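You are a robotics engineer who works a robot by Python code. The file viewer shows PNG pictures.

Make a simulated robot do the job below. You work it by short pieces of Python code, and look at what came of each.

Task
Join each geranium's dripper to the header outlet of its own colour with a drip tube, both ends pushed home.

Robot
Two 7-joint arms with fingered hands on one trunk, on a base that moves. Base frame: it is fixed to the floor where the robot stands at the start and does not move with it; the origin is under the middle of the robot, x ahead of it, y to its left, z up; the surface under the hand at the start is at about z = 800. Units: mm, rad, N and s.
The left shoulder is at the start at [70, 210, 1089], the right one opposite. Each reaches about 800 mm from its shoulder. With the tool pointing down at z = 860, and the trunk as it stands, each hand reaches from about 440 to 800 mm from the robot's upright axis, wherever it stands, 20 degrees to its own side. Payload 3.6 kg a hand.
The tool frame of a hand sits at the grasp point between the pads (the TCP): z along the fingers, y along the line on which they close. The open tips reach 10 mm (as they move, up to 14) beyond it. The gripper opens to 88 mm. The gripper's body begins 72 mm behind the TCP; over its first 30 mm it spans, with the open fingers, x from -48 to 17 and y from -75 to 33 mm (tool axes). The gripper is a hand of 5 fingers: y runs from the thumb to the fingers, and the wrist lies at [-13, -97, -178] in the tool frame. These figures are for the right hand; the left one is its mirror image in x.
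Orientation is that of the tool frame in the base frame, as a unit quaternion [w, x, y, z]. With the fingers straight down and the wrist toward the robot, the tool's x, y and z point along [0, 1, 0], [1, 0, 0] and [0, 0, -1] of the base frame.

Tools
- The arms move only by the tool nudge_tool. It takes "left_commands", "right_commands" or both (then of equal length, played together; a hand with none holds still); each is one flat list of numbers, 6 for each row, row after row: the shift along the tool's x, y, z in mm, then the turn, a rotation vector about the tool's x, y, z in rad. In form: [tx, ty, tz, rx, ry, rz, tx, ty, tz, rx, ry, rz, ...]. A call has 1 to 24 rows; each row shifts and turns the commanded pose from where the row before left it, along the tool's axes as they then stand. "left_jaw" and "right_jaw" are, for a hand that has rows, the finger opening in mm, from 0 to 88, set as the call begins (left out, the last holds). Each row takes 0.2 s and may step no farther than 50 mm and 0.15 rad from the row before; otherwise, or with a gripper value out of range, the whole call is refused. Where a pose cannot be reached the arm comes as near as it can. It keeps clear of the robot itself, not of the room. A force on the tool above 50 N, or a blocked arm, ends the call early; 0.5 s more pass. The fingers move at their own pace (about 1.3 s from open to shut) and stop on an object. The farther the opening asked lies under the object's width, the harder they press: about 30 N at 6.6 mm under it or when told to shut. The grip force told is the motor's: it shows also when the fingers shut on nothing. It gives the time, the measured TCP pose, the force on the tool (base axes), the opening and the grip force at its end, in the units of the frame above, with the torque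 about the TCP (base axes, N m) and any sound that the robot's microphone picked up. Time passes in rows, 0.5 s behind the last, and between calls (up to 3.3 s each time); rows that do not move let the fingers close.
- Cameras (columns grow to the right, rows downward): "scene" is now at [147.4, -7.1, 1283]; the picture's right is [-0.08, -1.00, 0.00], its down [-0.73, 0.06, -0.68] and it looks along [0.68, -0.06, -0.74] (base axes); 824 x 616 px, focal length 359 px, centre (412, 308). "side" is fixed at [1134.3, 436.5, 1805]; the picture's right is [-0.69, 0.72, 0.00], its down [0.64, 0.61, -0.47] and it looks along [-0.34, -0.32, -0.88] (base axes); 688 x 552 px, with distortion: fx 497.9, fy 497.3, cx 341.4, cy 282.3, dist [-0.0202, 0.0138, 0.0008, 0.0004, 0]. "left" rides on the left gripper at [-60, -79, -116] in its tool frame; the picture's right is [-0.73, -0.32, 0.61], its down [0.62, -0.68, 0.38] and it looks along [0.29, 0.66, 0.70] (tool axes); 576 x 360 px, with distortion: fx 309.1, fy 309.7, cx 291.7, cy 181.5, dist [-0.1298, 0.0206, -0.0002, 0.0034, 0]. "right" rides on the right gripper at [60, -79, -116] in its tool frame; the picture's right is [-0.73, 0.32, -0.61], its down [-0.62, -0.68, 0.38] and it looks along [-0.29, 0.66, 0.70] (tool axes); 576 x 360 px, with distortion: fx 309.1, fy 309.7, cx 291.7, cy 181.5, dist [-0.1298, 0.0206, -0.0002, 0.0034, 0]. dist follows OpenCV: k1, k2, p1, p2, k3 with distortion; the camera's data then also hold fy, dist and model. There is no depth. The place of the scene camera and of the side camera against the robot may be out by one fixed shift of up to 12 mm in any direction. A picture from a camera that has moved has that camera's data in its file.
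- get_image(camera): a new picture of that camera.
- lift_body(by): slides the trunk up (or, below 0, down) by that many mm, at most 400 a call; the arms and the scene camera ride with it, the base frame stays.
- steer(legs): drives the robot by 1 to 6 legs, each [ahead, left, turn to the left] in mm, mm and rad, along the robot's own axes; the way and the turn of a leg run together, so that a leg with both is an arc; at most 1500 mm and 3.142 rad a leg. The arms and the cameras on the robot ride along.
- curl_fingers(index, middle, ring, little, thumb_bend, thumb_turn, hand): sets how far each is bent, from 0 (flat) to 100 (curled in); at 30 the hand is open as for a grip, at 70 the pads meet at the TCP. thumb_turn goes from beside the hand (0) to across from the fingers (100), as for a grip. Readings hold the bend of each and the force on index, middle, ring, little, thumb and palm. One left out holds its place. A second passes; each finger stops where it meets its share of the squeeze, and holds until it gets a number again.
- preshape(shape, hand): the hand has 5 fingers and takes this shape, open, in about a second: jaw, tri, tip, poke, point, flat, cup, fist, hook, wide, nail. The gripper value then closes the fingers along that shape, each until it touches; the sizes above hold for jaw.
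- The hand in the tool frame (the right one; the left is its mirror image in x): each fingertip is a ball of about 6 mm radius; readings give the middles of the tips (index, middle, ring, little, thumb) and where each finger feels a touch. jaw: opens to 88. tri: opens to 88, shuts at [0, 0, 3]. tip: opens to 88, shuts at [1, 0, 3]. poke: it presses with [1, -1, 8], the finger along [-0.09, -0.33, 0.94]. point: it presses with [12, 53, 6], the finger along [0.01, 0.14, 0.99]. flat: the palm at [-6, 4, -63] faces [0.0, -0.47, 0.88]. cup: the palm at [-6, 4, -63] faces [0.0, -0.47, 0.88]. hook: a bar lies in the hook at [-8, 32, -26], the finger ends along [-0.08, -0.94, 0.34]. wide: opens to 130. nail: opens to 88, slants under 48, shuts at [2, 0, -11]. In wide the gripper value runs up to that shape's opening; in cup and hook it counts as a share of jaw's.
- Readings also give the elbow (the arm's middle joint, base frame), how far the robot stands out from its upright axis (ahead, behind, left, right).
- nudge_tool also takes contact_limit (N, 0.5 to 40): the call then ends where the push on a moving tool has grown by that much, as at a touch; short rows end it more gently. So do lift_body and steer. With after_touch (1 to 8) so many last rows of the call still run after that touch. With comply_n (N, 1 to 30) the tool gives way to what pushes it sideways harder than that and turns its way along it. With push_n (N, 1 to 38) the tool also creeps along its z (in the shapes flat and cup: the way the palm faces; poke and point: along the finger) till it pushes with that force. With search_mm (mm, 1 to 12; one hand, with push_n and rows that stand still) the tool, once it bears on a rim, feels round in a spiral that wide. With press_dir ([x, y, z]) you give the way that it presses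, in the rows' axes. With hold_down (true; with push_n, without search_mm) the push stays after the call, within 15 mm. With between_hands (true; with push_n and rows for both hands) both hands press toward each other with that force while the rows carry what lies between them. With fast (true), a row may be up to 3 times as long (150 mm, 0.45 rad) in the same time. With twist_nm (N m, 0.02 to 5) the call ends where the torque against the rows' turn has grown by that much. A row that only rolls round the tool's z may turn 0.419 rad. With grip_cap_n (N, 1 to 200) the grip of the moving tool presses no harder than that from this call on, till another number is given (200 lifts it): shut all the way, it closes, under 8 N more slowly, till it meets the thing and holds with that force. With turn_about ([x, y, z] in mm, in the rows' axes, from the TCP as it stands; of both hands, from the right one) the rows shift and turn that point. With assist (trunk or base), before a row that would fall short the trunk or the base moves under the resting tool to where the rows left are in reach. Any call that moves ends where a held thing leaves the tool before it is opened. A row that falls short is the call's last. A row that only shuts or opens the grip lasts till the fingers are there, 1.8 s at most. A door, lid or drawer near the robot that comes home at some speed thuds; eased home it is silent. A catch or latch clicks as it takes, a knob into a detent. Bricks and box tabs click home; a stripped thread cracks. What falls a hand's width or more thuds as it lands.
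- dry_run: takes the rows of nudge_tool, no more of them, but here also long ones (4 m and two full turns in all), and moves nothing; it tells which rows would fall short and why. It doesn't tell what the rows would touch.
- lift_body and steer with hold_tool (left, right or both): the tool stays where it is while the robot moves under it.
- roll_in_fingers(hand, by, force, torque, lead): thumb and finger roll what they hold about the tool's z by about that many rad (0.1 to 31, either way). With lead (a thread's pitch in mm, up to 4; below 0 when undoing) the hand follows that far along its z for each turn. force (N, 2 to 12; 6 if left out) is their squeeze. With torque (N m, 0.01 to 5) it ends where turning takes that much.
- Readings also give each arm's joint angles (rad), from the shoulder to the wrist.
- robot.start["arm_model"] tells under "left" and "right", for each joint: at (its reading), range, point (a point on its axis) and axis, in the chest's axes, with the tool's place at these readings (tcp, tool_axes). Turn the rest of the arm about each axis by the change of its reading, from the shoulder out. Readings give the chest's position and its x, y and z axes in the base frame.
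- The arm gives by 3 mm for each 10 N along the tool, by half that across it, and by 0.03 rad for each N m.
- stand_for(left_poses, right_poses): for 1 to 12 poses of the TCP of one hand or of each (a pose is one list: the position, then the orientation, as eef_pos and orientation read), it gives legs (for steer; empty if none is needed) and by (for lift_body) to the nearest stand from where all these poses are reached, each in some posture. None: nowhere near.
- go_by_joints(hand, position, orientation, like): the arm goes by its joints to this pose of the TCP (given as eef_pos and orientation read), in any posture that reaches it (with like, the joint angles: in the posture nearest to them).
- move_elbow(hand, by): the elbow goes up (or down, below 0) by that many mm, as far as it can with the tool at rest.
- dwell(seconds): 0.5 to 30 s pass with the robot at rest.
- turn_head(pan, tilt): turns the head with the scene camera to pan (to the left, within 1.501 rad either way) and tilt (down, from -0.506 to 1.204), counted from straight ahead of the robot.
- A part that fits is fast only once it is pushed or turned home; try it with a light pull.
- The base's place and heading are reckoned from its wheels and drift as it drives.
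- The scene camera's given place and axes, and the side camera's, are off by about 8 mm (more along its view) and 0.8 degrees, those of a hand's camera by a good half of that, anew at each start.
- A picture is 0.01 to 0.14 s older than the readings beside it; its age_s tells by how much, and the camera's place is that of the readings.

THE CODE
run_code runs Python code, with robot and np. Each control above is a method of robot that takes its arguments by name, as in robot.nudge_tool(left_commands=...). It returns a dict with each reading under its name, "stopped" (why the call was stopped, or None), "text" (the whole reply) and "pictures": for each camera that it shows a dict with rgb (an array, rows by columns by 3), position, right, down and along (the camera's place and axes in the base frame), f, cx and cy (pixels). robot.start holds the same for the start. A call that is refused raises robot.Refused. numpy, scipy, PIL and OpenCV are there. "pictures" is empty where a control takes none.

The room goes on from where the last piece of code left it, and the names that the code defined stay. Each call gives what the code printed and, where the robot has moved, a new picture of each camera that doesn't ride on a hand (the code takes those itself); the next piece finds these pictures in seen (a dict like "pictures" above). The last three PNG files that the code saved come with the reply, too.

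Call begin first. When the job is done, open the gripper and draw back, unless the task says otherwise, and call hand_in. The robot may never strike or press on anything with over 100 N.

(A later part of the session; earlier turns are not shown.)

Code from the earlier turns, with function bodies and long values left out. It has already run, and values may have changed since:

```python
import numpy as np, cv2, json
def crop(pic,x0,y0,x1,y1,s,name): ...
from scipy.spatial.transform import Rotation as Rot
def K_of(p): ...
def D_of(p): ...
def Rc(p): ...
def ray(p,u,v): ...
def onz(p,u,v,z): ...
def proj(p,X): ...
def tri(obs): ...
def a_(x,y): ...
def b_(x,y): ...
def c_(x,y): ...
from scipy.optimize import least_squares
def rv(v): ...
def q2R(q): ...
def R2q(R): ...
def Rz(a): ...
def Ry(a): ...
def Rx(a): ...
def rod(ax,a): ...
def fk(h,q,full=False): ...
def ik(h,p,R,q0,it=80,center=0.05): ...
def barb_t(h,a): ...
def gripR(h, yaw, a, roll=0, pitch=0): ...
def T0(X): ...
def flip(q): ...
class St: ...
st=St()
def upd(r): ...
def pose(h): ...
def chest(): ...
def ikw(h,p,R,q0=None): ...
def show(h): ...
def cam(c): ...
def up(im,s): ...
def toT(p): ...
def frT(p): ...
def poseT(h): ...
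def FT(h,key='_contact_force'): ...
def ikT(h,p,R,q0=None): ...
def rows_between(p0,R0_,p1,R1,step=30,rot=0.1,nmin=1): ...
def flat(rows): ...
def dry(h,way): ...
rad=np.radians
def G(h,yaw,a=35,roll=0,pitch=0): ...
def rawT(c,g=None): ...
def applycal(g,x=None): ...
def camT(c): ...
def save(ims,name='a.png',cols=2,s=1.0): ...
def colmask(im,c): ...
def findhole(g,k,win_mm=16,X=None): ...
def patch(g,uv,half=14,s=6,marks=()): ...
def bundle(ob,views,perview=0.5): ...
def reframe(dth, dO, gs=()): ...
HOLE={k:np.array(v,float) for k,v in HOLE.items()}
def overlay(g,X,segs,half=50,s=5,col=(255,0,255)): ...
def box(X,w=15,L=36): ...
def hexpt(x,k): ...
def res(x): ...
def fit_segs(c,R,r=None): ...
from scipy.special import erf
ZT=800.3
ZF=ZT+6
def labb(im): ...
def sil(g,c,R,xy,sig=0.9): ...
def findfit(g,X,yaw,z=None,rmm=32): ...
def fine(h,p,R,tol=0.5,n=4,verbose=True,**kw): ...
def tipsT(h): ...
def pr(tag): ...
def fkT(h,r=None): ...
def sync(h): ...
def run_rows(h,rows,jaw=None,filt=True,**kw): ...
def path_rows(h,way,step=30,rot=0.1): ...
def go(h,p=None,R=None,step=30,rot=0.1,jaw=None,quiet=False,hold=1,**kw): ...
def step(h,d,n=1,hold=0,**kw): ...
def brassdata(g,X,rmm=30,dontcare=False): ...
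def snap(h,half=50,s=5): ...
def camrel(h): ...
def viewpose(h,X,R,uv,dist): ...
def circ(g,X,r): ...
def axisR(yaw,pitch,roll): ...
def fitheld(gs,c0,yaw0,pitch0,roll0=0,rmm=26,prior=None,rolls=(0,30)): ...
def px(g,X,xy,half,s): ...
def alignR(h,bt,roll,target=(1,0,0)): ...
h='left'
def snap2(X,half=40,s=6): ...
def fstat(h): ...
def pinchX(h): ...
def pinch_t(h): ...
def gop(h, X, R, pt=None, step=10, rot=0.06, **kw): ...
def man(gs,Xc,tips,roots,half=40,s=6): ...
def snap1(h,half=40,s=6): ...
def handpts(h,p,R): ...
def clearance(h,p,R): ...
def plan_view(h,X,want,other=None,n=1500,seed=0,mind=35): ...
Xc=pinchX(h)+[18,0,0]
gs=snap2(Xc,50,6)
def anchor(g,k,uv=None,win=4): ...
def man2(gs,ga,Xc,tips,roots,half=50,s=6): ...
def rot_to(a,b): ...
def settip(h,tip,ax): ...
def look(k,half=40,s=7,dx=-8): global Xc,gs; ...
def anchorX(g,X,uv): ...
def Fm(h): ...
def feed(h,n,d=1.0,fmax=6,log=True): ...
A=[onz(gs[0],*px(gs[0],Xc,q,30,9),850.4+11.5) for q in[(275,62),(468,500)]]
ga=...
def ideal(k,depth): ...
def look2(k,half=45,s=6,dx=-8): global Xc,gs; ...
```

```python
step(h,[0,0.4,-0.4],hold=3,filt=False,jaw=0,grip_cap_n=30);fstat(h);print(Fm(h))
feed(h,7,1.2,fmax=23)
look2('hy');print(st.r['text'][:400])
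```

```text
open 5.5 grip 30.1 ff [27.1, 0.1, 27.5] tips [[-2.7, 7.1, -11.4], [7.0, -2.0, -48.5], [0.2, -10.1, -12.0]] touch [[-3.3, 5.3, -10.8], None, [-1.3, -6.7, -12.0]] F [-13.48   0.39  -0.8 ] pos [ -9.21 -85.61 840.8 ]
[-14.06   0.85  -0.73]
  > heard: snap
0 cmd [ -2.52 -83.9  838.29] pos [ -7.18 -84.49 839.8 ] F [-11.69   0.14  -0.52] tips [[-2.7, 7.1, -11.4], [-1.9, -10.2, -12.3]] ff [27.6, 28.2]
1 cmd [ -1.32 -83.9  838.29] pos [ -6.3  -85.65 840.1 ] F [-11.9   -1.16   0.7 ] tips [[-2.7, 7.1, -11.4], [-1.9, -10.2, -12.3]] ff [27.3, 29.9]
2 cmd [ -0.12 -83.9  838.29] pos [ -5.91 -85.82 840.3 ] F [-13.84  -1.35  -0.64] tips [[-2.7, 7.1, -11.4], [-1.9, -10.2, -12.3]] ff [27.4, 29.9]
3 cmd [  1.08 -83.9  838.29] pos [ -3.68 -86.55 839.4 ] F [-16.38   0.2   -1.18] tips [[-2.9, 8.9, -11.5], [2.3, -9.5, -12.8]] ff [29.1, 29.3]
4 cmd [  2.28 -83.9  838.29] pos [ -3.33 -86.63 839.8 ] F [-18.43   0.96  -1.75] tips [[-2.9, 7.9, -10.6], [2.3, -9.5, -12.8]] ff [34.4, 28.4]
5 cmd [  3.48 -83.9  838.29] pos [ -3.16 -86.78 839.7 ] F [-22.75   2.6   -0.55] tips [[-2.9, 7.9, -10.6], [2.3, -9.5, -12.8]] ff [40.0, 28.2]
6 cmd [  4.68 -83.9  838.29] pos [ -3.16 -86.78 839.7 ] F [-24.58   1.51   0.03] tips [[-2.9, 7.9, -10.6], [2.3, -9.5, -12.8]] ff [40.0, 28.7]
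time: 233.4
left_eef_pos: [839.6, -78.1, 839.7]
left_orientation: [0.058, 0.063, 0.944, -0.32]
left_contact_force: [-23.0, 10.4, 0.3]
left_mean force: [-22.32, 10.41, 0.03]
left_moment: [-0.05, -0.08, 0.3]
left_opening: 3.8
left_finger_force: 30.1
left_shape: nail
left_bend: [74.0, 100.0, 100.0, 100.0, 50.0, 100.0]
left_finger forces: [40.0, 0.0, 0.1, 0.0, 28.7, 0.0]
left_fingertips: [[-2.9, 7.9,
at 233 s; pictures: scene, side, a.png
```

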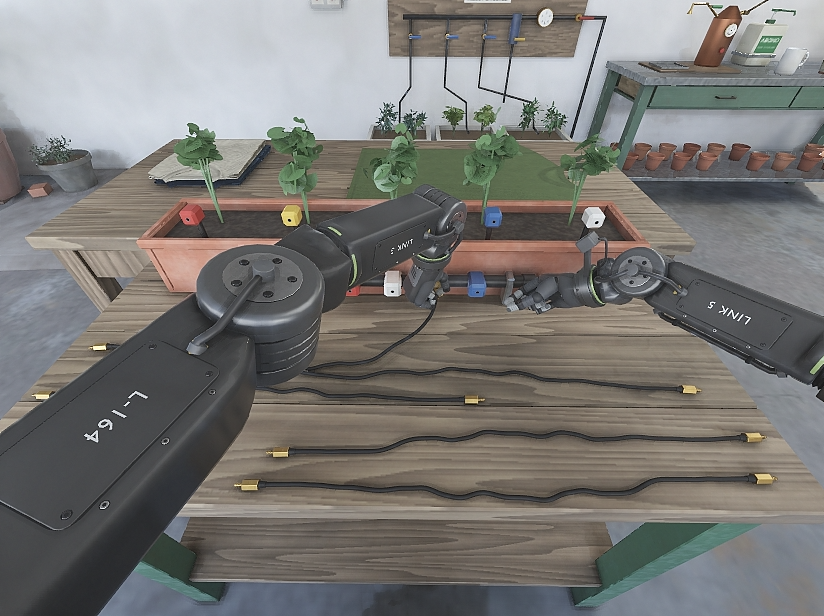

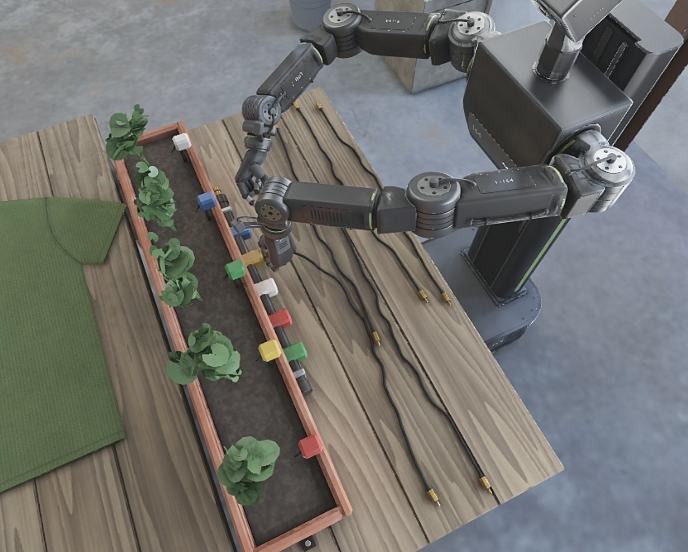

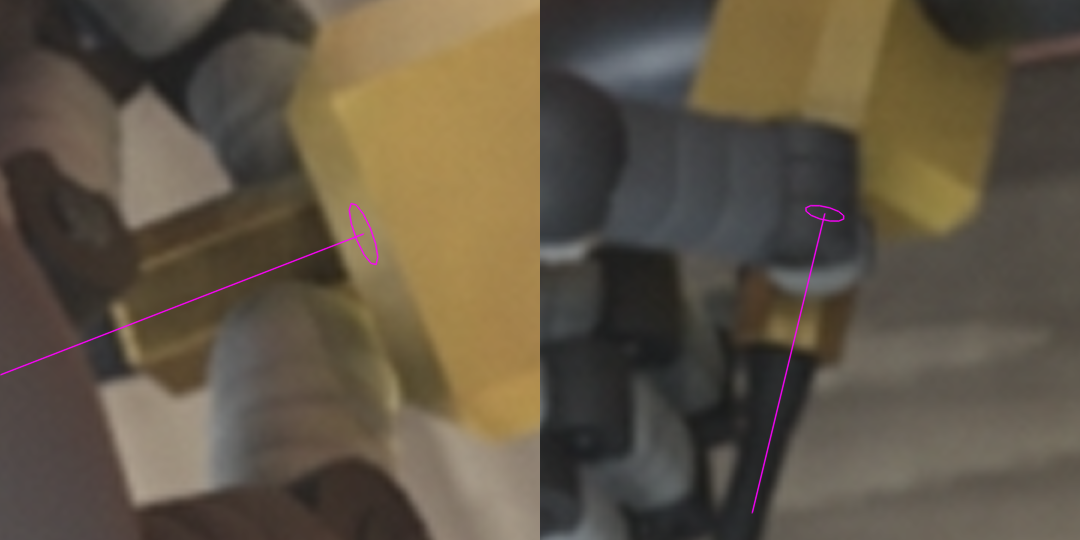

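```python
for i in range(12):
    step(h,[-1.3,0,0],hold=2,filt=False,jaw=0,grip_cap_n=10 if i>3 else 30);F=Fm(h);print(F,poseT(h)[0])
    if F[0]>2.5:break
step(h,[1.5,0,0],hold=2,filt=False)
step(h,[0,0,0],n=4,jaw=24,filt=False);fstat(h)
R=st.cmd[h][1]
step(h,-R[:,2]*12+[-8,0,0],n=4,contact_limit=4);step(h,-R[:,2]*30+[-25,0,0],n=3,hold=1)
look2('hy')
```

```text
[-22.79   0.87   0.03] [ -3.24 -86.59 839.6 ]
[-18.25  -1.4   -0.46] [ -3.27 -86.5  839.7 ]
[-12.36  -1.49   1.  ] [ -3.66 -86.33 839.5 ]
[-8.68 -2.59  1.56] [ -4.47 -84.82 840.3 ]
[-10.79  -1.31  -0.67] [ -7.61 -85.31 839.9 ]
[-4.14 -0.46  0.25] [ -5.04 -83.65 840.2 ]
[-1.32  0.81 -0.89] [ -5.01 -84.28 841.3 ]
[ 1.58  1.26 -0.83] [ -6.16 -84.63 840.3 ]
[ 3.18  0.22 -0.7 ] [ -7.17 -83.41 841.1 ]
open 24.1 grip 0.0 ff [0.0, 1.7, 0.0] tips [[-1.0, 17.8, -9.2], [6.9, -2.7, -40.3], [-1.8, -19.6, -11.4]] touch [None, [6.6, 0.8, -20.0], None] F [-0.76  1.1   1.5 ] pos [ -7.08 -83.38 841.4 ]
at 246 s; pictures: scene, side, a.png
```

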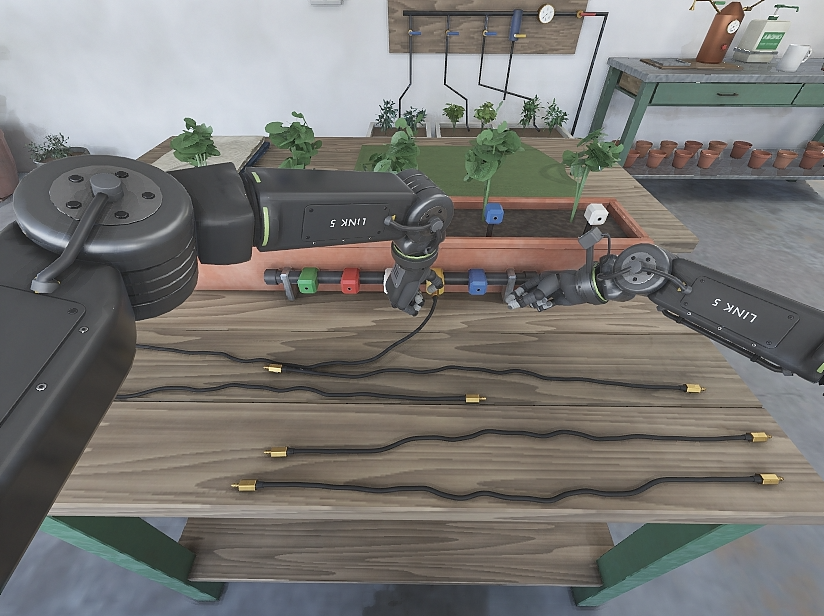

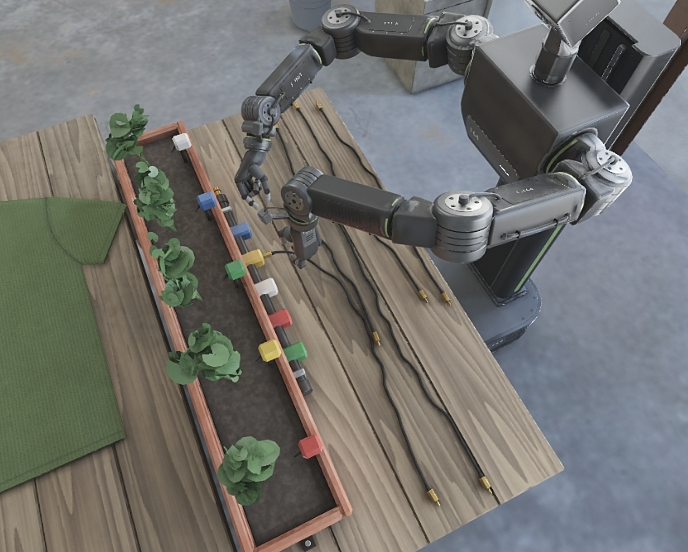

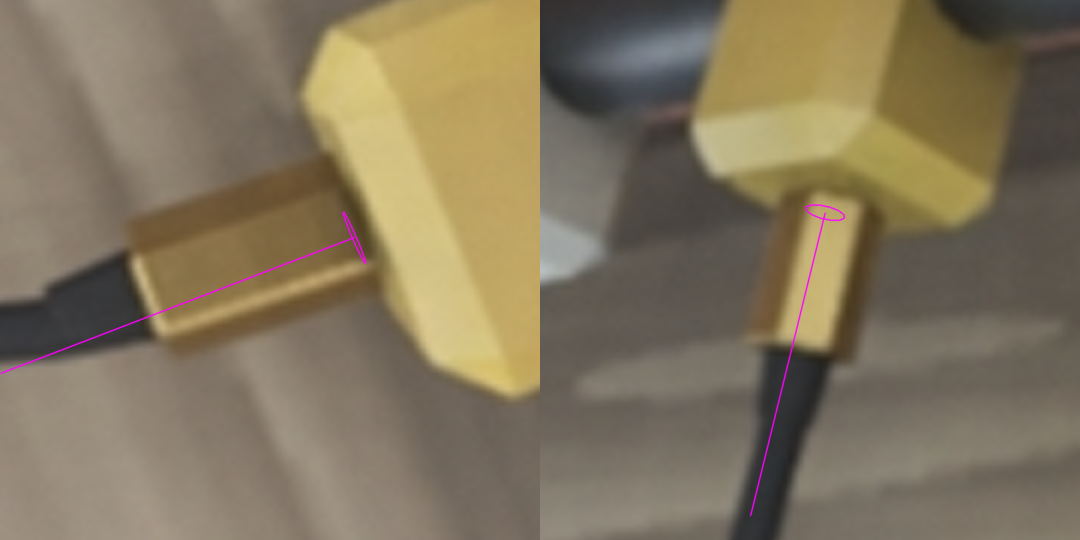

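```python
DONE={'hy'}
def baseT():
    x,y,t=st.r['robot x, y, heading'];return toT([x,y,0])[:2],t-st.th
def parkpose(h):
    b,_=baseT();s=1 if h=='left' else -1
    return np.array([b[0]+440,b[1]+s*260,1040]),G(h,-s*90,35,0)
def park(h):
    p,R=st.cmd[h];pp,RR=parkpose(h)
    if p[2]<930: go(h,[min(p[0],-90),p[1],940],None,quiet=True)
    go(h,pp,RR,quiet=True)
def reloc(gl=None,win=12):
    for it in range(2):
        gl=[camT(c) for c in('left','right','scene')] if gl is None else gl
        ob=[(i,k,f[0]) for i,g in enumerate(gl) for k in HOLE if k not in DONE for f in[findhole(g,k,win)] if f is not None]
        def res(x):
            V=x[3:].reshape(-1,6);o=[]
            for i,k,uv in ob:
                g=applycal(gl[i],st.cal[gl[i]['name']]+V[i]);o+=list((proj(g,Rz(x[2])@HOLE[k]+[x[0],x[1],0])-uv)/0.3)
            return np.r_[o,(V[:,:3]/0.6).ravel(),(V[:,3:]/0.002).ravel()]
        s=least_squares(res,np.zeros(3+6*len(gl)),loss='cauchy',x_scale='jac');x=s.x
        e=np.linalg.norm(s.fun[:2*len(ob)].reshape(-1,2),axis=1)*0.3
        print('reloc',x[:2],'deg %.2f'%np.degrees(x[2]),'n',[sum(1 for o,ee in zip(ob,e) if o[0]==i and ee<0.8) for i in range(len(gl))],'bad',(e>0.8).sum())
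        reframe(x[2],np.array([x[0],x[1],0]),gl);gl=[applycal(g) for g in gl];win=5
    for hh in('left','right'):sync(hh)
    print('base',baseT())
def driveto(X,Y,yaw=0):
    b,t=baseT();legs=[]
    if abs(rad(yaw)-t)>0.004: legs.append([0,0,float(rad(yaw)-t)])
    d=Rz(-rad(yaw))@[X-b[0],Y-b[1],0]
    legs.append([float(d[0]),float(d[1]),0])
    upd(robot.steer(legs=legs))
    for hh in('left','right'):sync(hh)
park('right');park('left')
driveto(-655,230)
reloc()
```

```text
right at [ -93.72 -210.32  939.9 ] err [-3.72  0.17 -0.1 ] 0.003 F [-0.32 -0.56 -0.5 ] open 19.1 grip 0.1
reloc [-1.11  2.52] deg 0.03 n [7, 5, 9] bad 2
reloc [0.27 0.15] deg 0.04 n [7, 5, 9] bad 1
base (array([-649.03,  235.13]), np.float64(0.004651626551645749))
at 258 s; pictures: scene, side
```

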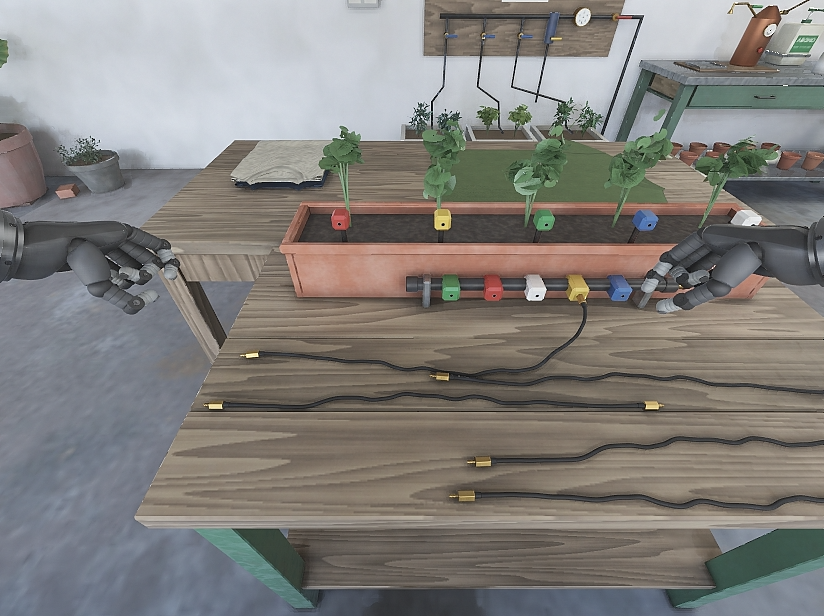

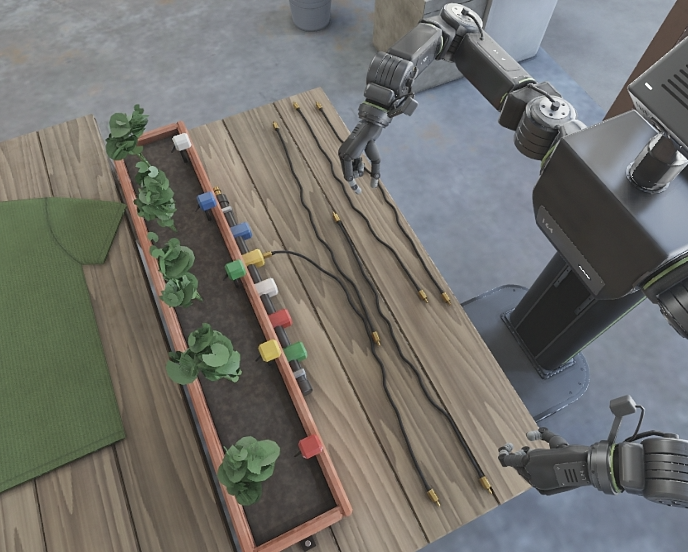

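```python
g=camT('scene');X=onz(g,440,377,ZF);print(X)
h='right'
upd(robot.preshape(shape='nail',hand=h))
go(h,X+[-10,-35,60],G(h,90,10,0),jaw=24,grip_cap_n=9)
g=camT(h);c,y,co=findfit(g,X,90);print(c,y,co);fstat(h)
save([overlay(g,c,fit_segs(c,Rz(rad(y))),110,3.5)] if False else [overlay(g,c,fit_segs(c,Rz(rad(y))),110,4)],'a.png')
```

```text
[-153.    186.41  806.3 ]
right at [-161.81  151.29  867.7 ] err [ 1.19 -0.12  1.4 ] 0.007 F [-0.89  0.62  0.  ] open 24.4 grip 0.1
[-151.72  183.38  806.3 ] 83.34547365119597 7.814945956616212
open 24.4 grip 0.1 ff [0.0, 0.0, 0.1] tips [[1.9, 18.6, -10.3], [-7.0, -2.5, -39.0], [2.3, -18.3, -11.6]] touch None F [-0.89  0.62  0.  ] pos [-161.81  151.29  867.7 ]
at 262 s; pictures: scene, side, a.png
```

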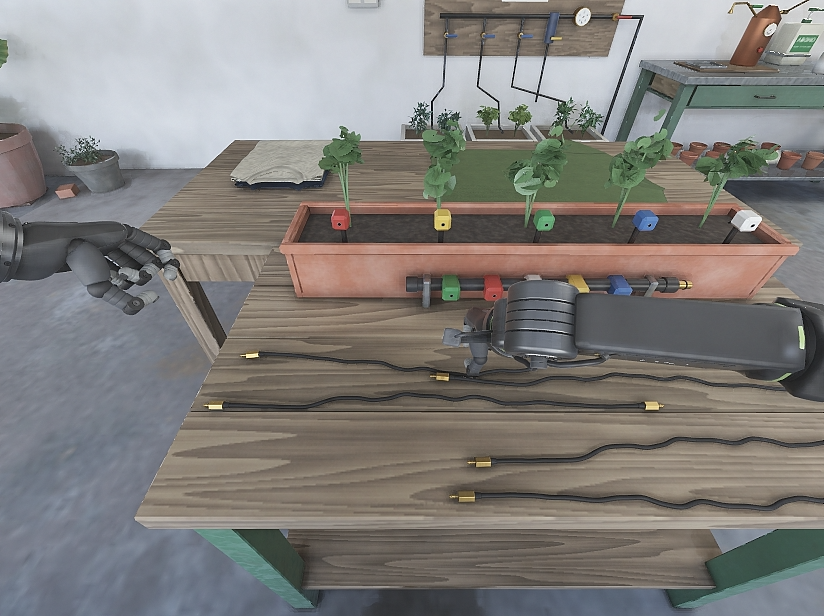

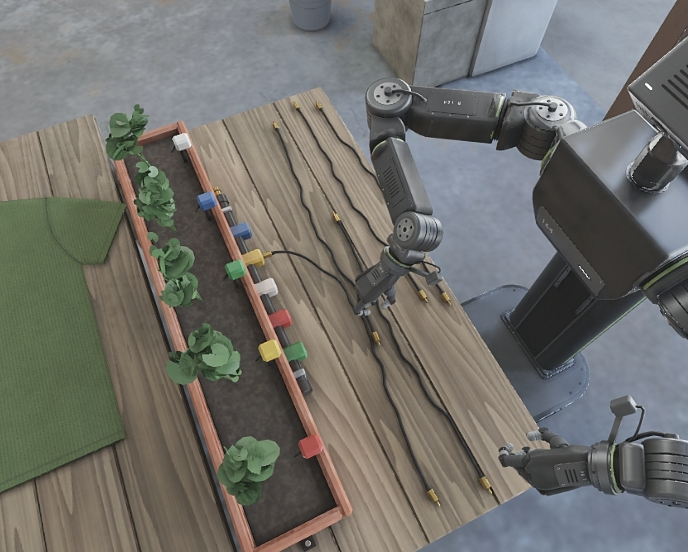

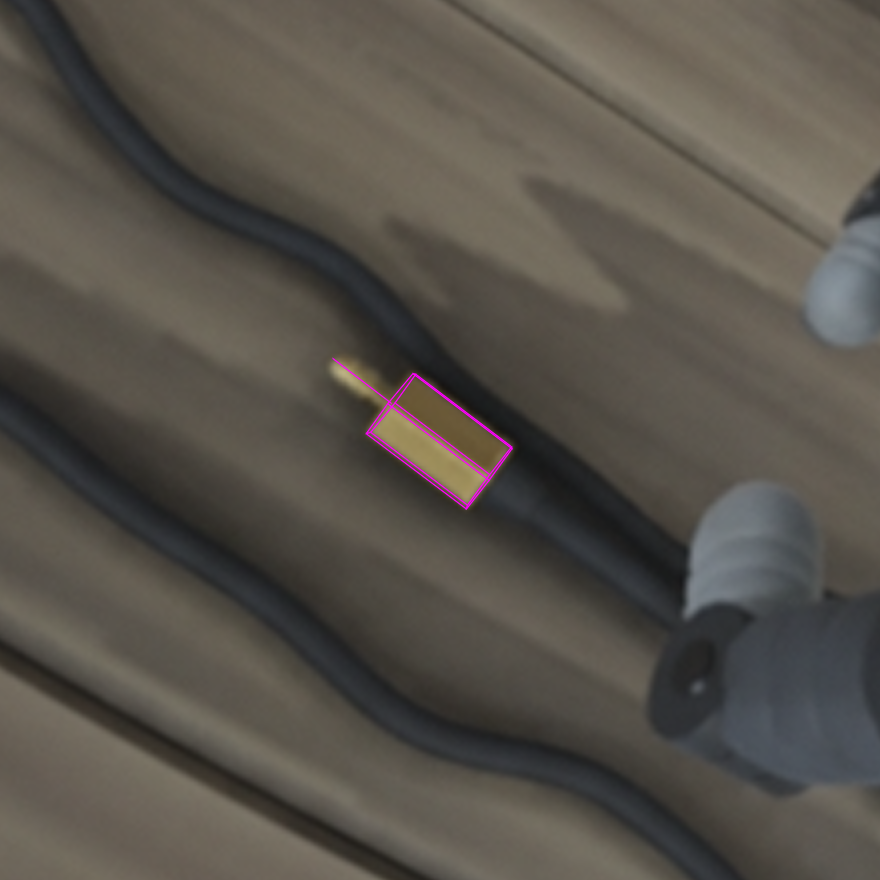

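```python
for q in[(400,335),(330,262),(230,215),(140,150)]:print(onz(g,*px(g,c,q,110,4),ZT+3))
Xa=onz(g,*px(g,c,(300,245),110,4),ZT+3);R=G(h,90,0,0);pt=pinch_t(h)
gop(h,[Xa[0],Xa[1],ZF+20],R,pt=pt,step=20,rot=0.1)
r=gop(h,[Xa[0],Xa[1],ZF-3],R,pt=pt,step=2,contact_limit=2);print(pinchX(h))
step(h,[0,0,1.0])
r=step(h,[52,0,0],n=10,contact_limit=5);print(pinchX(h),FT(h))
step(h,[-10,0,0],n=2);step(h,[0,0,40],n=3)
go(h,c+[-10,-35,60],G(h,90,10,0))
g=camT(h);c,y,co=findfit(g,X,90);print(c,y,co)
save([overlay(g,c,fit_segs(c,Rz(rad(y))),110,3)],'a.png')
```

```text
[-137.23  198.24  803.3 ]
[-132.31  215.12  803.3 ]
[-134.96  233.41  803.3 ]
[-133.7   252.26  803.3 ]
  gop err [-1.09 -3.85 -2.15] F [ 0.09 -0.5   0.7 ]
STOPPED: stopped in row 12 (right hand): the force on the tool changed by as much as was asked; the commanded pose now lies on the row's line, as far along as the tool got
  gop err [1.7  1.61 2.86] F [0.34 0.24 0.1 ]
[-130.92  222.56  806.16]
[-77.49 222.12 809.6 ] [-0.08 -0.35  0.1 ]
right at [-162.35  150.76  867.4 ] err [-0.63  2.38  1.1 ] 0.007 F [ 0.59 -0.95 -0.7 ] open 24.2 grip 0.2
[-152.53  182.86  806.3 ] 83.45662140101497 7.985975909118463
at 273 s; pictures: scene, side, a.png
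```

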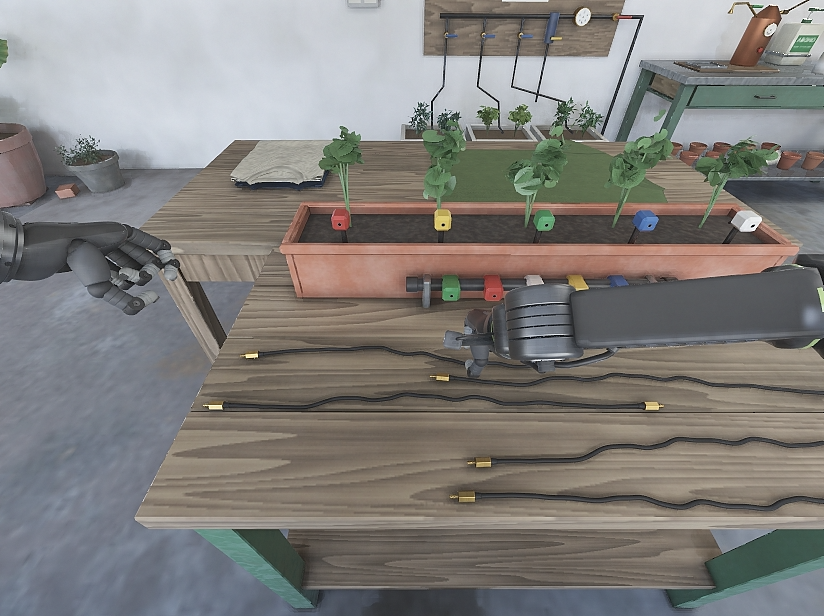

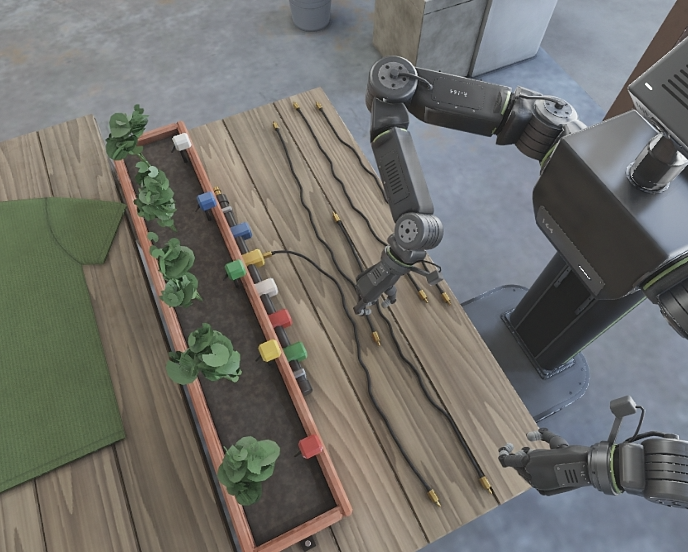

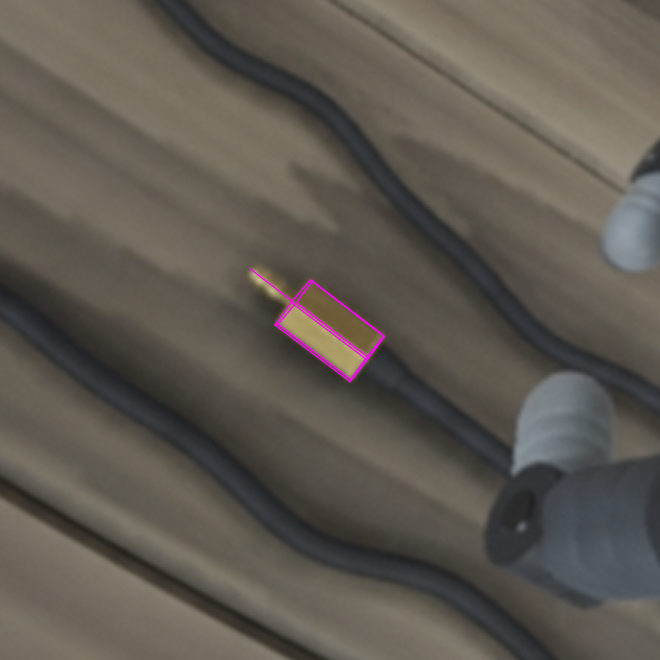

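```python
def pick(h,c,y,back=2.5):
    R=G(h,y,0,0);b=Rz(rad(y))[:,0];pt=np.array([2.0*(1 if h=='right' else -1),-0.5,-11.3])
    gop(h,c-back*b+[0,0,20],R,pt=pt,step=20,rot=0.1,jaw=24)
    step(h,[0,0,-2],hold=1)
    g=camT(h);c2,y2,co=findfit(g,c,y)
    # refer the sighting to the filtered pose
    c2=c2+np.r_[(st.cmd[h][0]-g['tool'][0])[:2],0]*0.5;print('refined',c2,'%.1f'%y2,'%.0f'%co)
    if np.linalg.norm(c2-c)>6 or abs(y2-y)>12: print('odd sighting');return None
    c=0.35*c+0.65*c2;y=(y+y2)/2;R=G(h,y,0,0);b=Rz(rad(y))[:,0]
    gop(h,c-back*b+[0,0,6],R,pt=pt,step=5)
    e=(pinchX(h)-(c-back*b))*[1,1,0]
    r=step(h,[0,0,-10],n=10,contact_limit=2.5);print('down',pinchX(h)-c)
    if pinchX(h)[2]>ZF+3.5: print('stopped high');return None
    step(h,[0,0,0],n=3,push_n=3)
    step(h,[0,0,0],n=6,jaw=0,grip_cap_n=5,push_n=3)
    r=step(h,[0,0,16],n=2,hold=2);fstat(h)
    if r['stopped']:return None
    step(h,[0,0,0],n=3,jaw=0,grip_cap_n=9);fstat(h)
    return c,y
ims=[];res_=pick(h,c,y);snap1(h)
if res_:
    gop(h,pinchX(h)+[0,0,28],G(h,res_[1],20,0));fstat(h);snap1(h)
save(ims,'a.png')
```

```text
refined [-153.84  184.39  806.3 ] 80.0 39
STOPPED: stopped in row 8 (right hand): the force on the tool changed by as much as was asked; the commanded pose now lies on the row's line, as far along as the tool got
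down [ 0.44 -4.01  3.35]
open 6.4 grip 4.2 ff [4.6, 0.0, 4.3] tips [[2.6, 8.1, -10.7], [-7.3, -2.5, -47.8], [2.2, -13.7, -12.0]] touch [[3.5, 2.6, -9.3], None, [2.0, -8.7, -10.1]] F [-0.49  0.99  0.2 ] pos [-154.31  179.58  811.7 ]
open 5.9 grip 9.1 ff [8.2, 0.1, 7.9] tips [[2.6, 8.1, -10.7], [-6.9, -2.1, -48.8], [2.5, -13.0, -11.2]] touch [[2.9, 2.6, -10.2], None, [2.4, -8.9, -10.4]] F [-0.26 -0.43 -1.3 ] pos [-154.13  179.65  811.7 ]
open 5.9 grip 8.5 ff [8.2, 0.0, 7.7] tips [[2.6, 8.1, -10.7], [-6.9, -2.1, -48.8], [0.9, -13.2, -11.0]] touch [[3.5, 3.0, -10.2], None, [1.3, -8.3, -9.8]] F [-0.41 -0.05 -1.2 ] pos [-154.06  181.94  838.6 ]
at 285 s; pictures: scene, side, a.png
```

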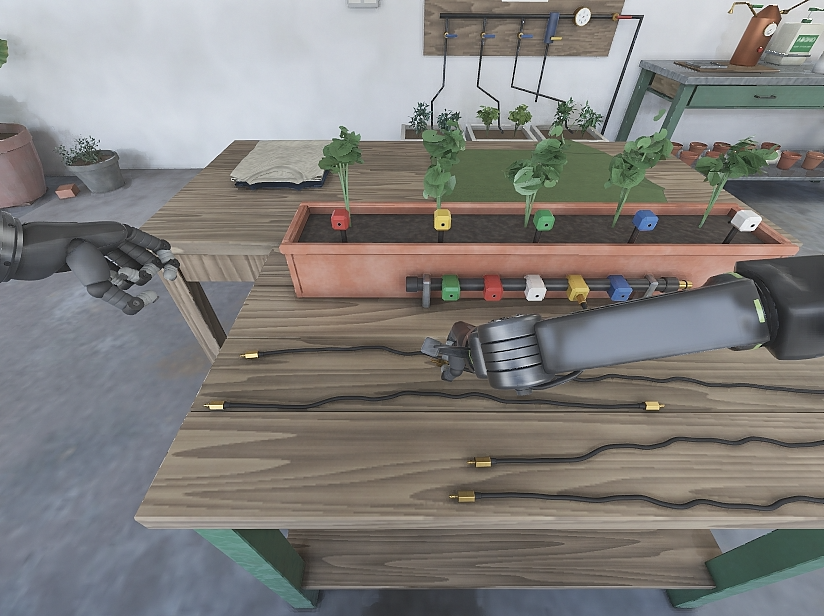

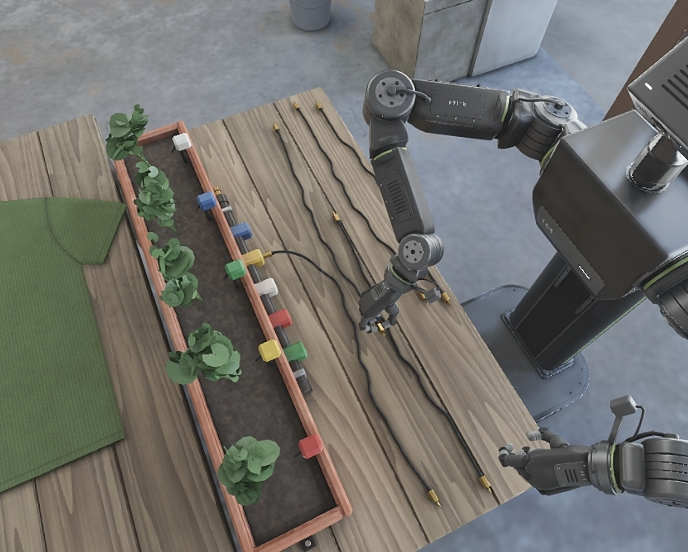

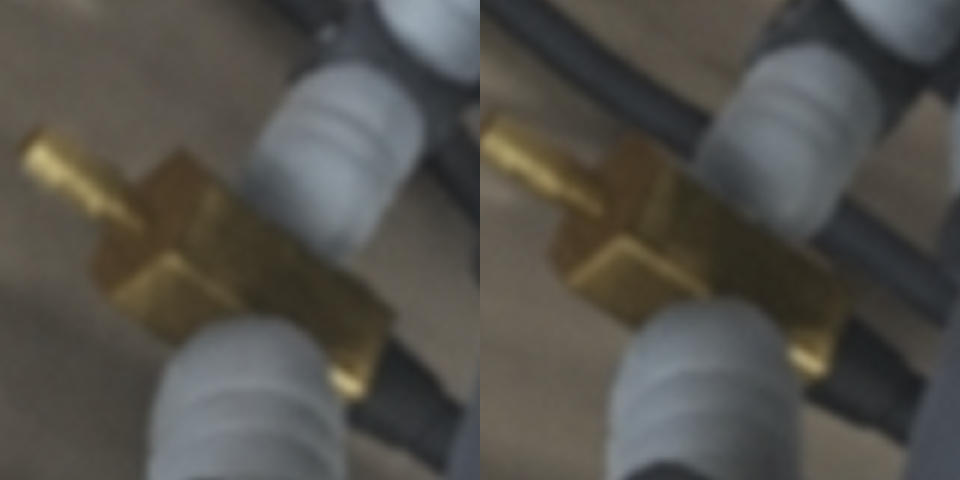

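```python
def brassdata(g,X,rmm=30,dontcare=False):
    u,v=proj(g,X);sc=g['f']/((X-g['position'])@g['along']);r=rmm*sc;H,W=g['rgb'].shape[:2]
    yy,xx=np.mgrid[:H,:W];m=np.hypot(xx-u,yy-v)<r
    l=labb(g['rgb']);b=(l[...,2]-1.2*np.clip(l[...,1]-7,0,None)-1.5*np.clip(-l[...,1]-6,0,None))/(l[...,0]+22)
    lo,hi={'left':(0.19,0.33),'right':(0.14,0.27)}.get(g.get('name'),(0.2,0.34))
    sco=np.clip((b-lo)/(hi-lo),0,1);w=np.ones_like(sco)
    if dontcare:
        fing=(l[...,2]<(4.5 if g.get('name')=='left' else 2.5))&(np.abs(l[...,1])<9)&(l[...,2]>-12);w=1-cv2.dilate(fing.astype(np.uint8),np.ones((3,3))).astype(float)*(sco<0.8)
    return np.c_[xx[m],yy[m]].astype(float),sco[m],w[m]
def other(h): return 'left' if h=='right' else 'right'
def measure(h,k,ax0=(1,0,0.1),half=50,s=6,show=True,anch=True):
    global gs,ga,Xc
    P0=pinchX(h);ax0=np.array(ax0,float)/np.linalg.norm(ax0);Xc=P0+16*ax0
    gs=[camT('left'),camT('right')];ga=[anchor(g,k) if anch else g for g in gs]
    def prior(x):
        a=axisR(*x[3:])[:,0];d=P0-x[:3];return (d-a*(d@a))/1.0
    x,co=fitheld(ga,P0+3*ax0,np.degrees(np.arctan2(ax0[1],ax0[0])),np.degrees(np.arcsin(ax0[2])),0,24,prior,rolls=(0,20,40))
    Rf=axisR(*x[3:]);ax=Rf[:,0];tip=x[:3]+22*ax
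    print('tip-hole',tip-HOLE[k],'yaw %.1f pitch %.1f cost %.0f'%(x[3],x[4],co),'pinch behind centre %.1f'%((x[:3]-P0)@ax),'shifts',[g.get('shift',np.zeros(3)).round(1) for g in ga])
    if show: save([overlay(a,Xc,fit_segs(x[:3],Rf)[:1]+fit_segs(x[:3],Rf)[-1:]+ideal(k,0)[1:],half,s) for a in ga],'a.png')
    settip(h,tip,ax);return tip,ax
k='hg'
R=G(h,0,24,37);print(ikT(h,HOLE[k]+[-8,0,0]-R@pinch_t(h),R)[:3],R@st.rel[h][0])
for X,R in [([-125,180,853],G(h,55,22,12)),([-85,172,853],G(h,27,24,26)),([-45,160,847],G(h,0,24,37))]:
    r=gop(h,X,R)
    if r['stopped']:break
fstat(h)
pv=plan_view('left',HOLE[k]+[-15,0,0],(0.25,-0.88,-0.4),'right',n=4000)
go('left',pv[0]+[-50,40,50],pv[1],quiet=True);go('left',*pv,contact_limit=5)
tip,ax=measure(h,k)
```

```text
(array([ 1.75,  0.32, -2.09,  1.31, -1.6 ,  1.02, -0.28]), np.float64(1.4910764056337808e-13), np.float64(0.38928486244305516)) [  8.47 -10.66 153.29]
open 4.1 grip 8.9 ff [8.1, 0.1, 8.4] tips [[2.4, 6.3, -11.0], [-6.9, -2.1, -48.8], [3.8, -12.4, -11.1]] touch [[3.4, 2.3, -11.3], None, [4.2, -10.7, -9.4]] F [ 0.26  0.43 -0.6 ] pos [-42.03 164.96 836.7 ]
view [-52.14 291.52 862.95] [ 0.27 -0.75 -0.61] (-83, 56, 24, array([138., 200.]), 252, 19) mg 0.65
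left at [-53.12 290.79 861.5 ] err [-0.99 -0.74 -1.45] 0.002 F [-0.3  -0.33 -0.5 ] open 24.2 grip 0.1
tip-hole [-21.18  -0.29   3.56] yaw -2.3 pitch 16.5 cost 69 pinch behind centre 3.5 shifts [array([-0.4,  0.5, -0.8]), array([2. , 1.3, 0.6])]
at 300 s; pictures: scene, side, a.png
```

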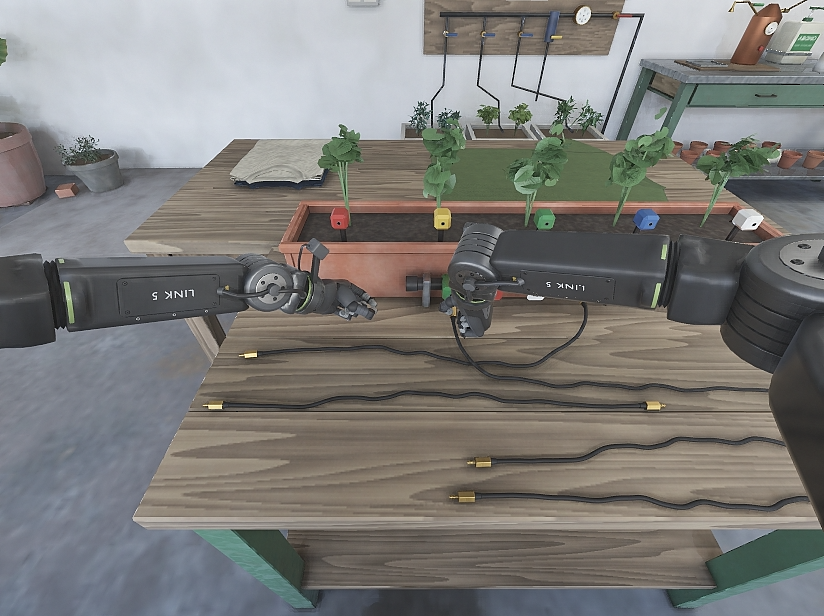

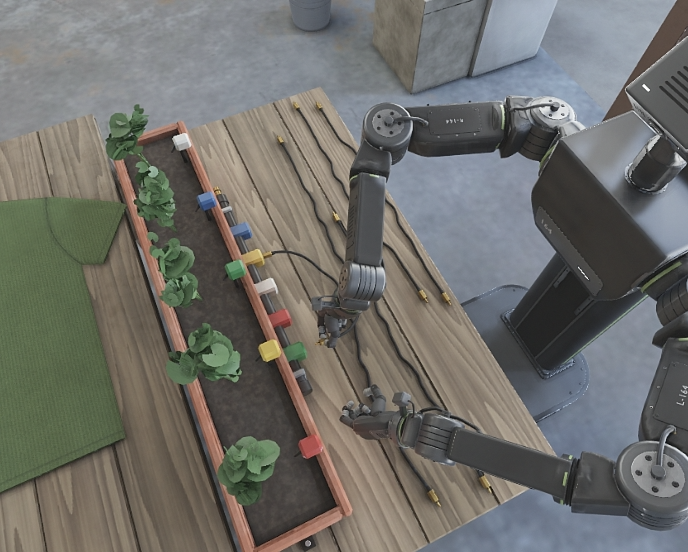

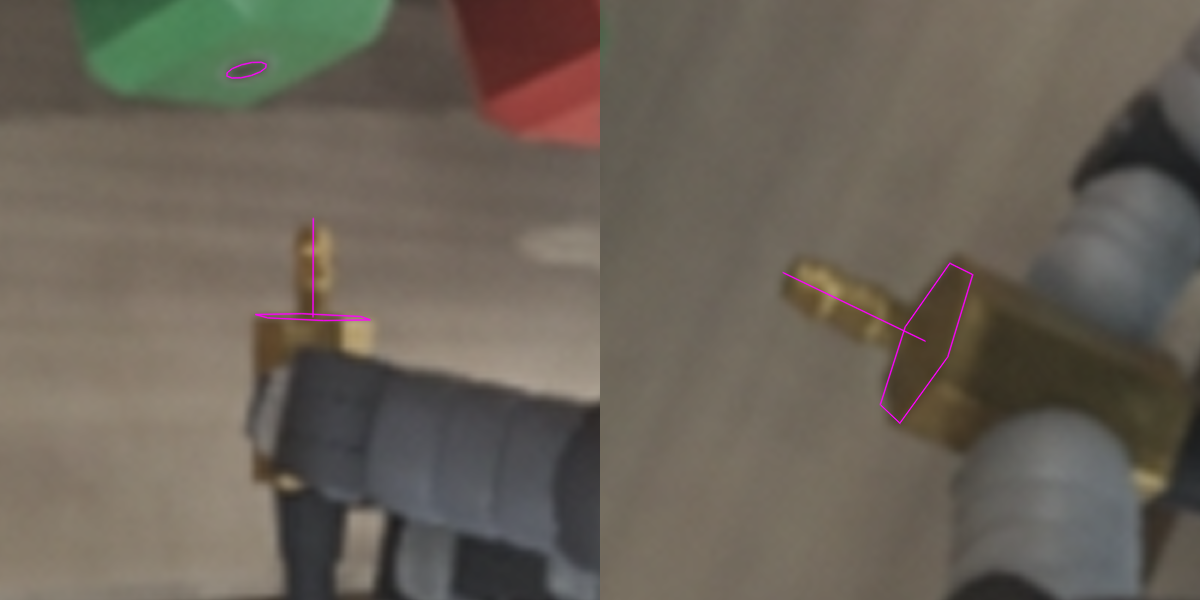

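```python
def camclear(h,p,R):
    c=p+R@st.rel[h][0];d=[]
    for kk in('dr','dy','dg','db','dw'):
        lo=HOLE[kk]+[0,-15,-15];hi=HOLE[kk]+[32,15,15];d.append(np.linalg.norm(np.maximum(0,np.maximum(lo-c,c-hi))))
    return c,min(d)
def align(h,k,ax,gap=6,droll=0,gain=1.0):
    s=1 if h=='right' else -1
    w=Rot.from_matrix(rot_to(ax,[1,0,0])).as_rotvec()*gain
    R=Rx(s*rad(droll))@rv(w)@st.cmd[h][1];pe=HOLE[k]+[20,0,0]-R@st.tt
    q,e,mg,_=ikT(h,pe,R);c,d=camclear(h,pe,R);print('end ik %.1f %.2f'%(e,mg),'cam',c,'clear %.0f'%d,'lean %.0f'%np.degrees(np.arcsin(R[0,2])))
    if e>2 or d<28: print('not moved');return False
    gop(h,HOLE[k]+[-gap,0,0],R,pt=st.tt,step=4,rot=0.03);return True
align(h,k,ax,gap=12,droll=13,gain=0.8)
tip,ax=measure(h,k)
```

```text
end ik 0.0 0.36 cam [ 37.87 123.92 980.51] clear 43 lean 12
no hole right
tip-hole [-13.03   0.5    1.37] yaw 1.3 pitch 6.1 cost 86 pinch behind centre 3.5 shifts [array([-0.3,  0.5, -0.8]), array([0., 0., 0.])]
at 303 s; pictures: scene, side, a.png
```

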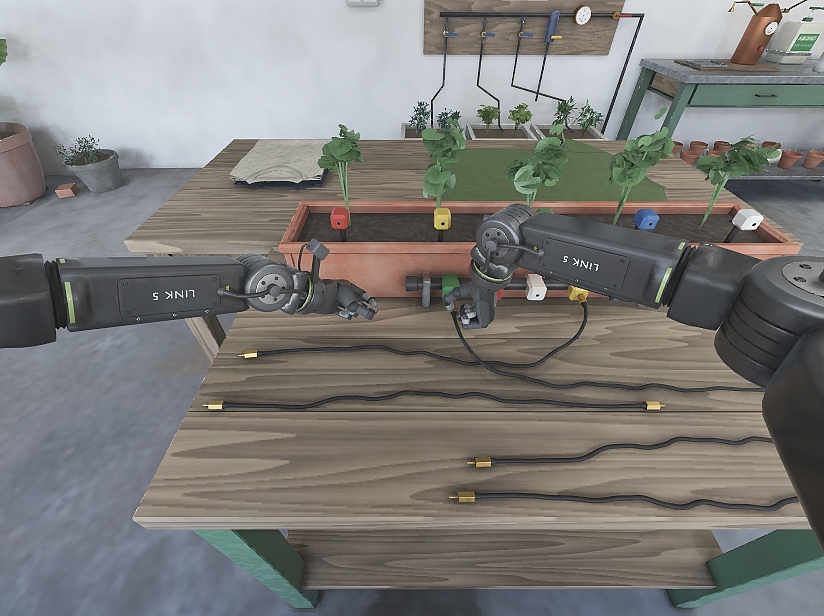

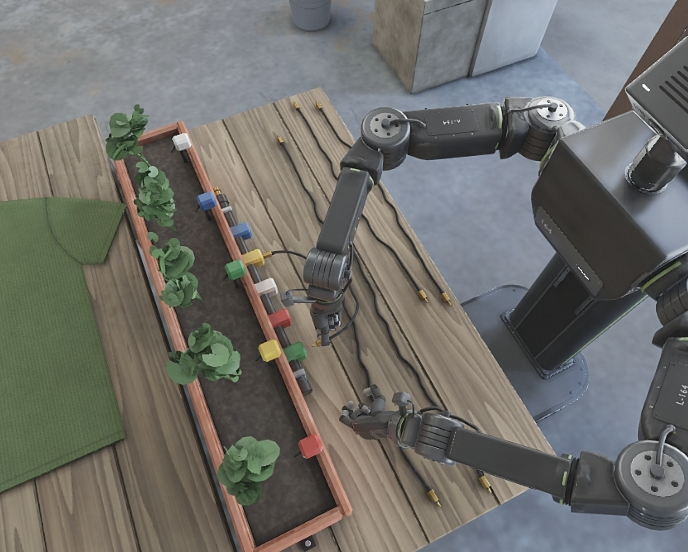

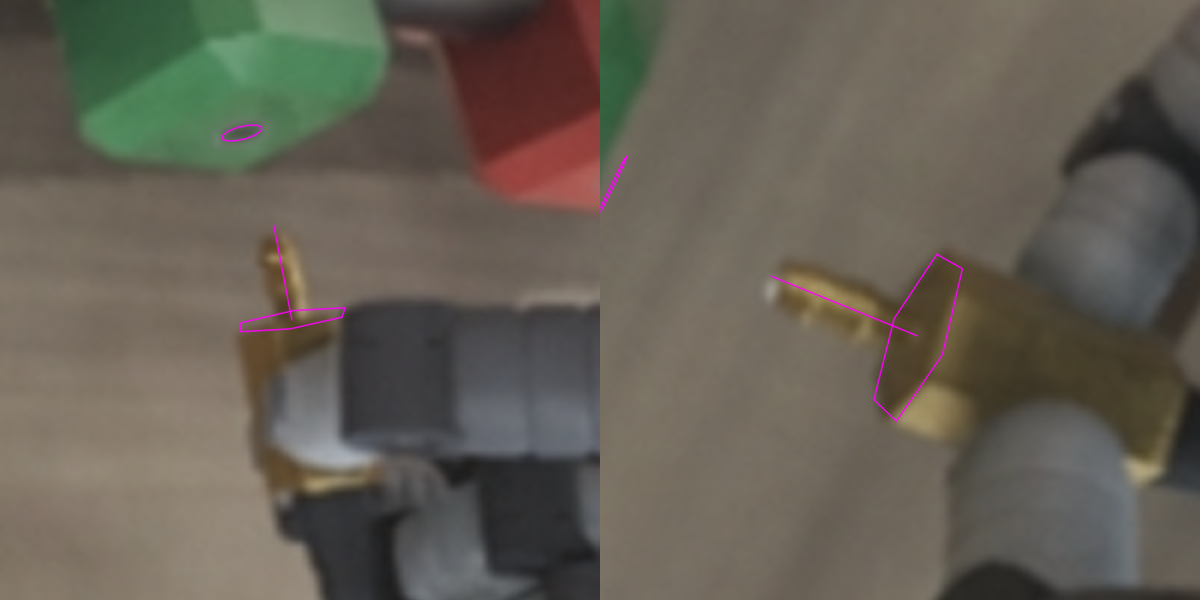

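```python
def blockverts(k,L=32):
    v=[]
    for a in(1,-1):
        for b in(1,-1):
            v+=[[0,11*a,11*b],[4,15*a,11*b],[4,11*a,15*b],[L-4,15*a,11*b],[L-4,11*a,15*b],[L,11*a,11*b]]
    return HOLE[k]+np.array(v,float)
def polysd(uv,xy):
    hull=cv2.convexHull(uv.astype(np.float32),returnPoints=False)[:,0];pl=uv[hull];m=pl.mean(0);d=np.full(len(xy),-1e9)
    for i in range(len(pl)):
        a,b=pl[i],pl[(i+1)%len(pl)];e=b-a;L=np.linalg.norm(e)
        if L<1e-6:continue
        n=np.array([e[1],-e[0]])/L
        if n@(a-m)<0:n=-n
        d=np.maximum(d,(xy-a)@n)
    return d
def blockscore(im,c):
    l=labb(im);L,a,b=l[...,0],l[...,1],l[...,2]
    if c=='g':return np.clip((-a-2)/22,0,1)
    if c=='b':return np.clip((-b+4)/26,0,1)
    if c=='r':return np.clip((a-0.45*b+0)/(L+10)/0.42,0,1)
    if c=='y':return np.clip((b-1.2*np.clip(a,0,None)-10)/22,0,1)
    if c=='w':return np.clip(1-(np.hypot(a,b)/(L+5)-0.05)/0.1,0,1)*np.clip((L-30)/15,0,1)
def anchorB(g,k):
    H0=HOLE[k];u,v=proj(g,H0+[2,0,0]);sc=g['f']/((H0-g['position'])@g['along']);Hh_,W=g['rgb'].shape[:2];yy,xx=np.mgrid[:Hh_,:W]
    m=np.hypot(xx-u,yy-v)<24*sc;xy=np.c_[xx[m],yy[m]].astype(float);sco=blockscore(g['rgb'],k[1])[m]
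    V_=blockverts(k,32 if k[0]=='d' else 46);d0=polysd(proj(g,V_),xy)
    a,b=proj(g,H0+[2,0,0]),proj(g,H0+[-40,0,0]);e=b-a;t=np.clip((xy-a)@e/(e@e),0,1);far=np.linalg.norm(xy-a-t[:,None]*e,axis=1)>5*sc
    front=(xy-proj(g,H0+[12,0,0]))@e>0
    keep=(np.abs(d0)<4*sc)&far&front;xy,sco=xy[keep],sco[keep]
    dv=H0-g['position'];dv/=np.linalg.norm(dv);e1=np.cross(dv,[1,0,0.01]);e1/=np.linalg.norm(e1);e2=np.cross(dv,e1);x=np.zeros(2)
    for sig in(2.5,0.9):
        s=least_squares(lambda x:0.5*(1-erf(polysd(proj(g,V_-x[0]*e1-x[1]*e2),xy)/sig/1.414))-sco,x,loss='soft_l1',f_scale=0.3);x=s.x
    g=dict(g);g['shift']=x[0]*e1+x[1]*e2;g['position']=g['position']+g['shift'];return g
def anchor(g,k,uv=None,win=4):
    dv=HOLE[k]-g['position'];dv/=np.linalg.norm(dv)
    if uv is None:
        f=findhole(g,k,win) if dv[0]>0.2 else None
        if f is None: return anchorB(g,k)
        uv=f[0]
    return anchorX(g,HOLE[k],uv)
def hullseg(g,k):
    V_=blockverts(k,32 if k[0]=='d' else 46);i=cv2.convexHull(proj(g,V_).astype(np.float32),returnPoints=False)[:,0];return V_[np.r_[i,i[0]]]
def measure(h,k,ax0=(1,0,0.05),half=50,s=6,show=True,anch=True):
    global gs,ga,Xc
    P0=pinchX(h);ax0=np.array(ax0,float)/np.linalg.norm(ax0);Xc=P0+22*ax0
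    gs=[camT('left'),camT('right')];ga=[anchor(g,k) if anch else g for g in gs]
    def prior(x):
        a=axisR(*x[3:])[:,0];d=P0-x[:3];return (d-a*(d@a))/1.0
    x,co=fitheld(ga,P0+3*ax0,np.degrees(np.arctan2(ax0[1],ax0[0])),np.degrees(np.arcsin(ax0[2])),0,20 if k[1]=='y' else 24,prior,rolls=(0,20,40))
    Rf=axisR(*x[3:]);ax=Rf[:,0];tip=x[:3]+22*ax
    print('tip-hole',tip-HOLE[k],'yaw %.1f pitch %.1f cost %.0f'%(x[3],x[4],co),'pinch behind centre %.1f'%((x[:3]-P0)@ax),'shifts',[g.get('shift',np.zeros(3)).round(1) for g in ga])
    if show: save([overlay(a,Xc,fit_segs(x[:3],Rf)[:1]+fit_segs(x[:3],Rf)[-1:]+ideal(k,0)[1:]+[hullseg(a,k)],half,s) for a in ga],'a.png')
    settip(h,tip,ax);return tip,ax
print([anchorB(g,k)['shift'] for g in gs])
align(h,k,ax,gap=5,droll=3,gain=0.6)
tip,ax=measure(h,k)
```

```text
[array([-0.9 ,  0.33, -0.9 ]), array([-1.95, -0.54, -0.08])]
end ik 0.0 0.33 cam [ 46.16 116.06 975.64] clear 49 lean 10
tip-hole [-6.17 -0.84 -2.68] yaw -0.3 pitch -2.0 cost 87 pinch behind centre 1.7 shifts [array([-0.3,  0.7, -1. ]), array([-2. , -0.7,  0.1])]
at 304 s; pictures: scene, side, a.png
```

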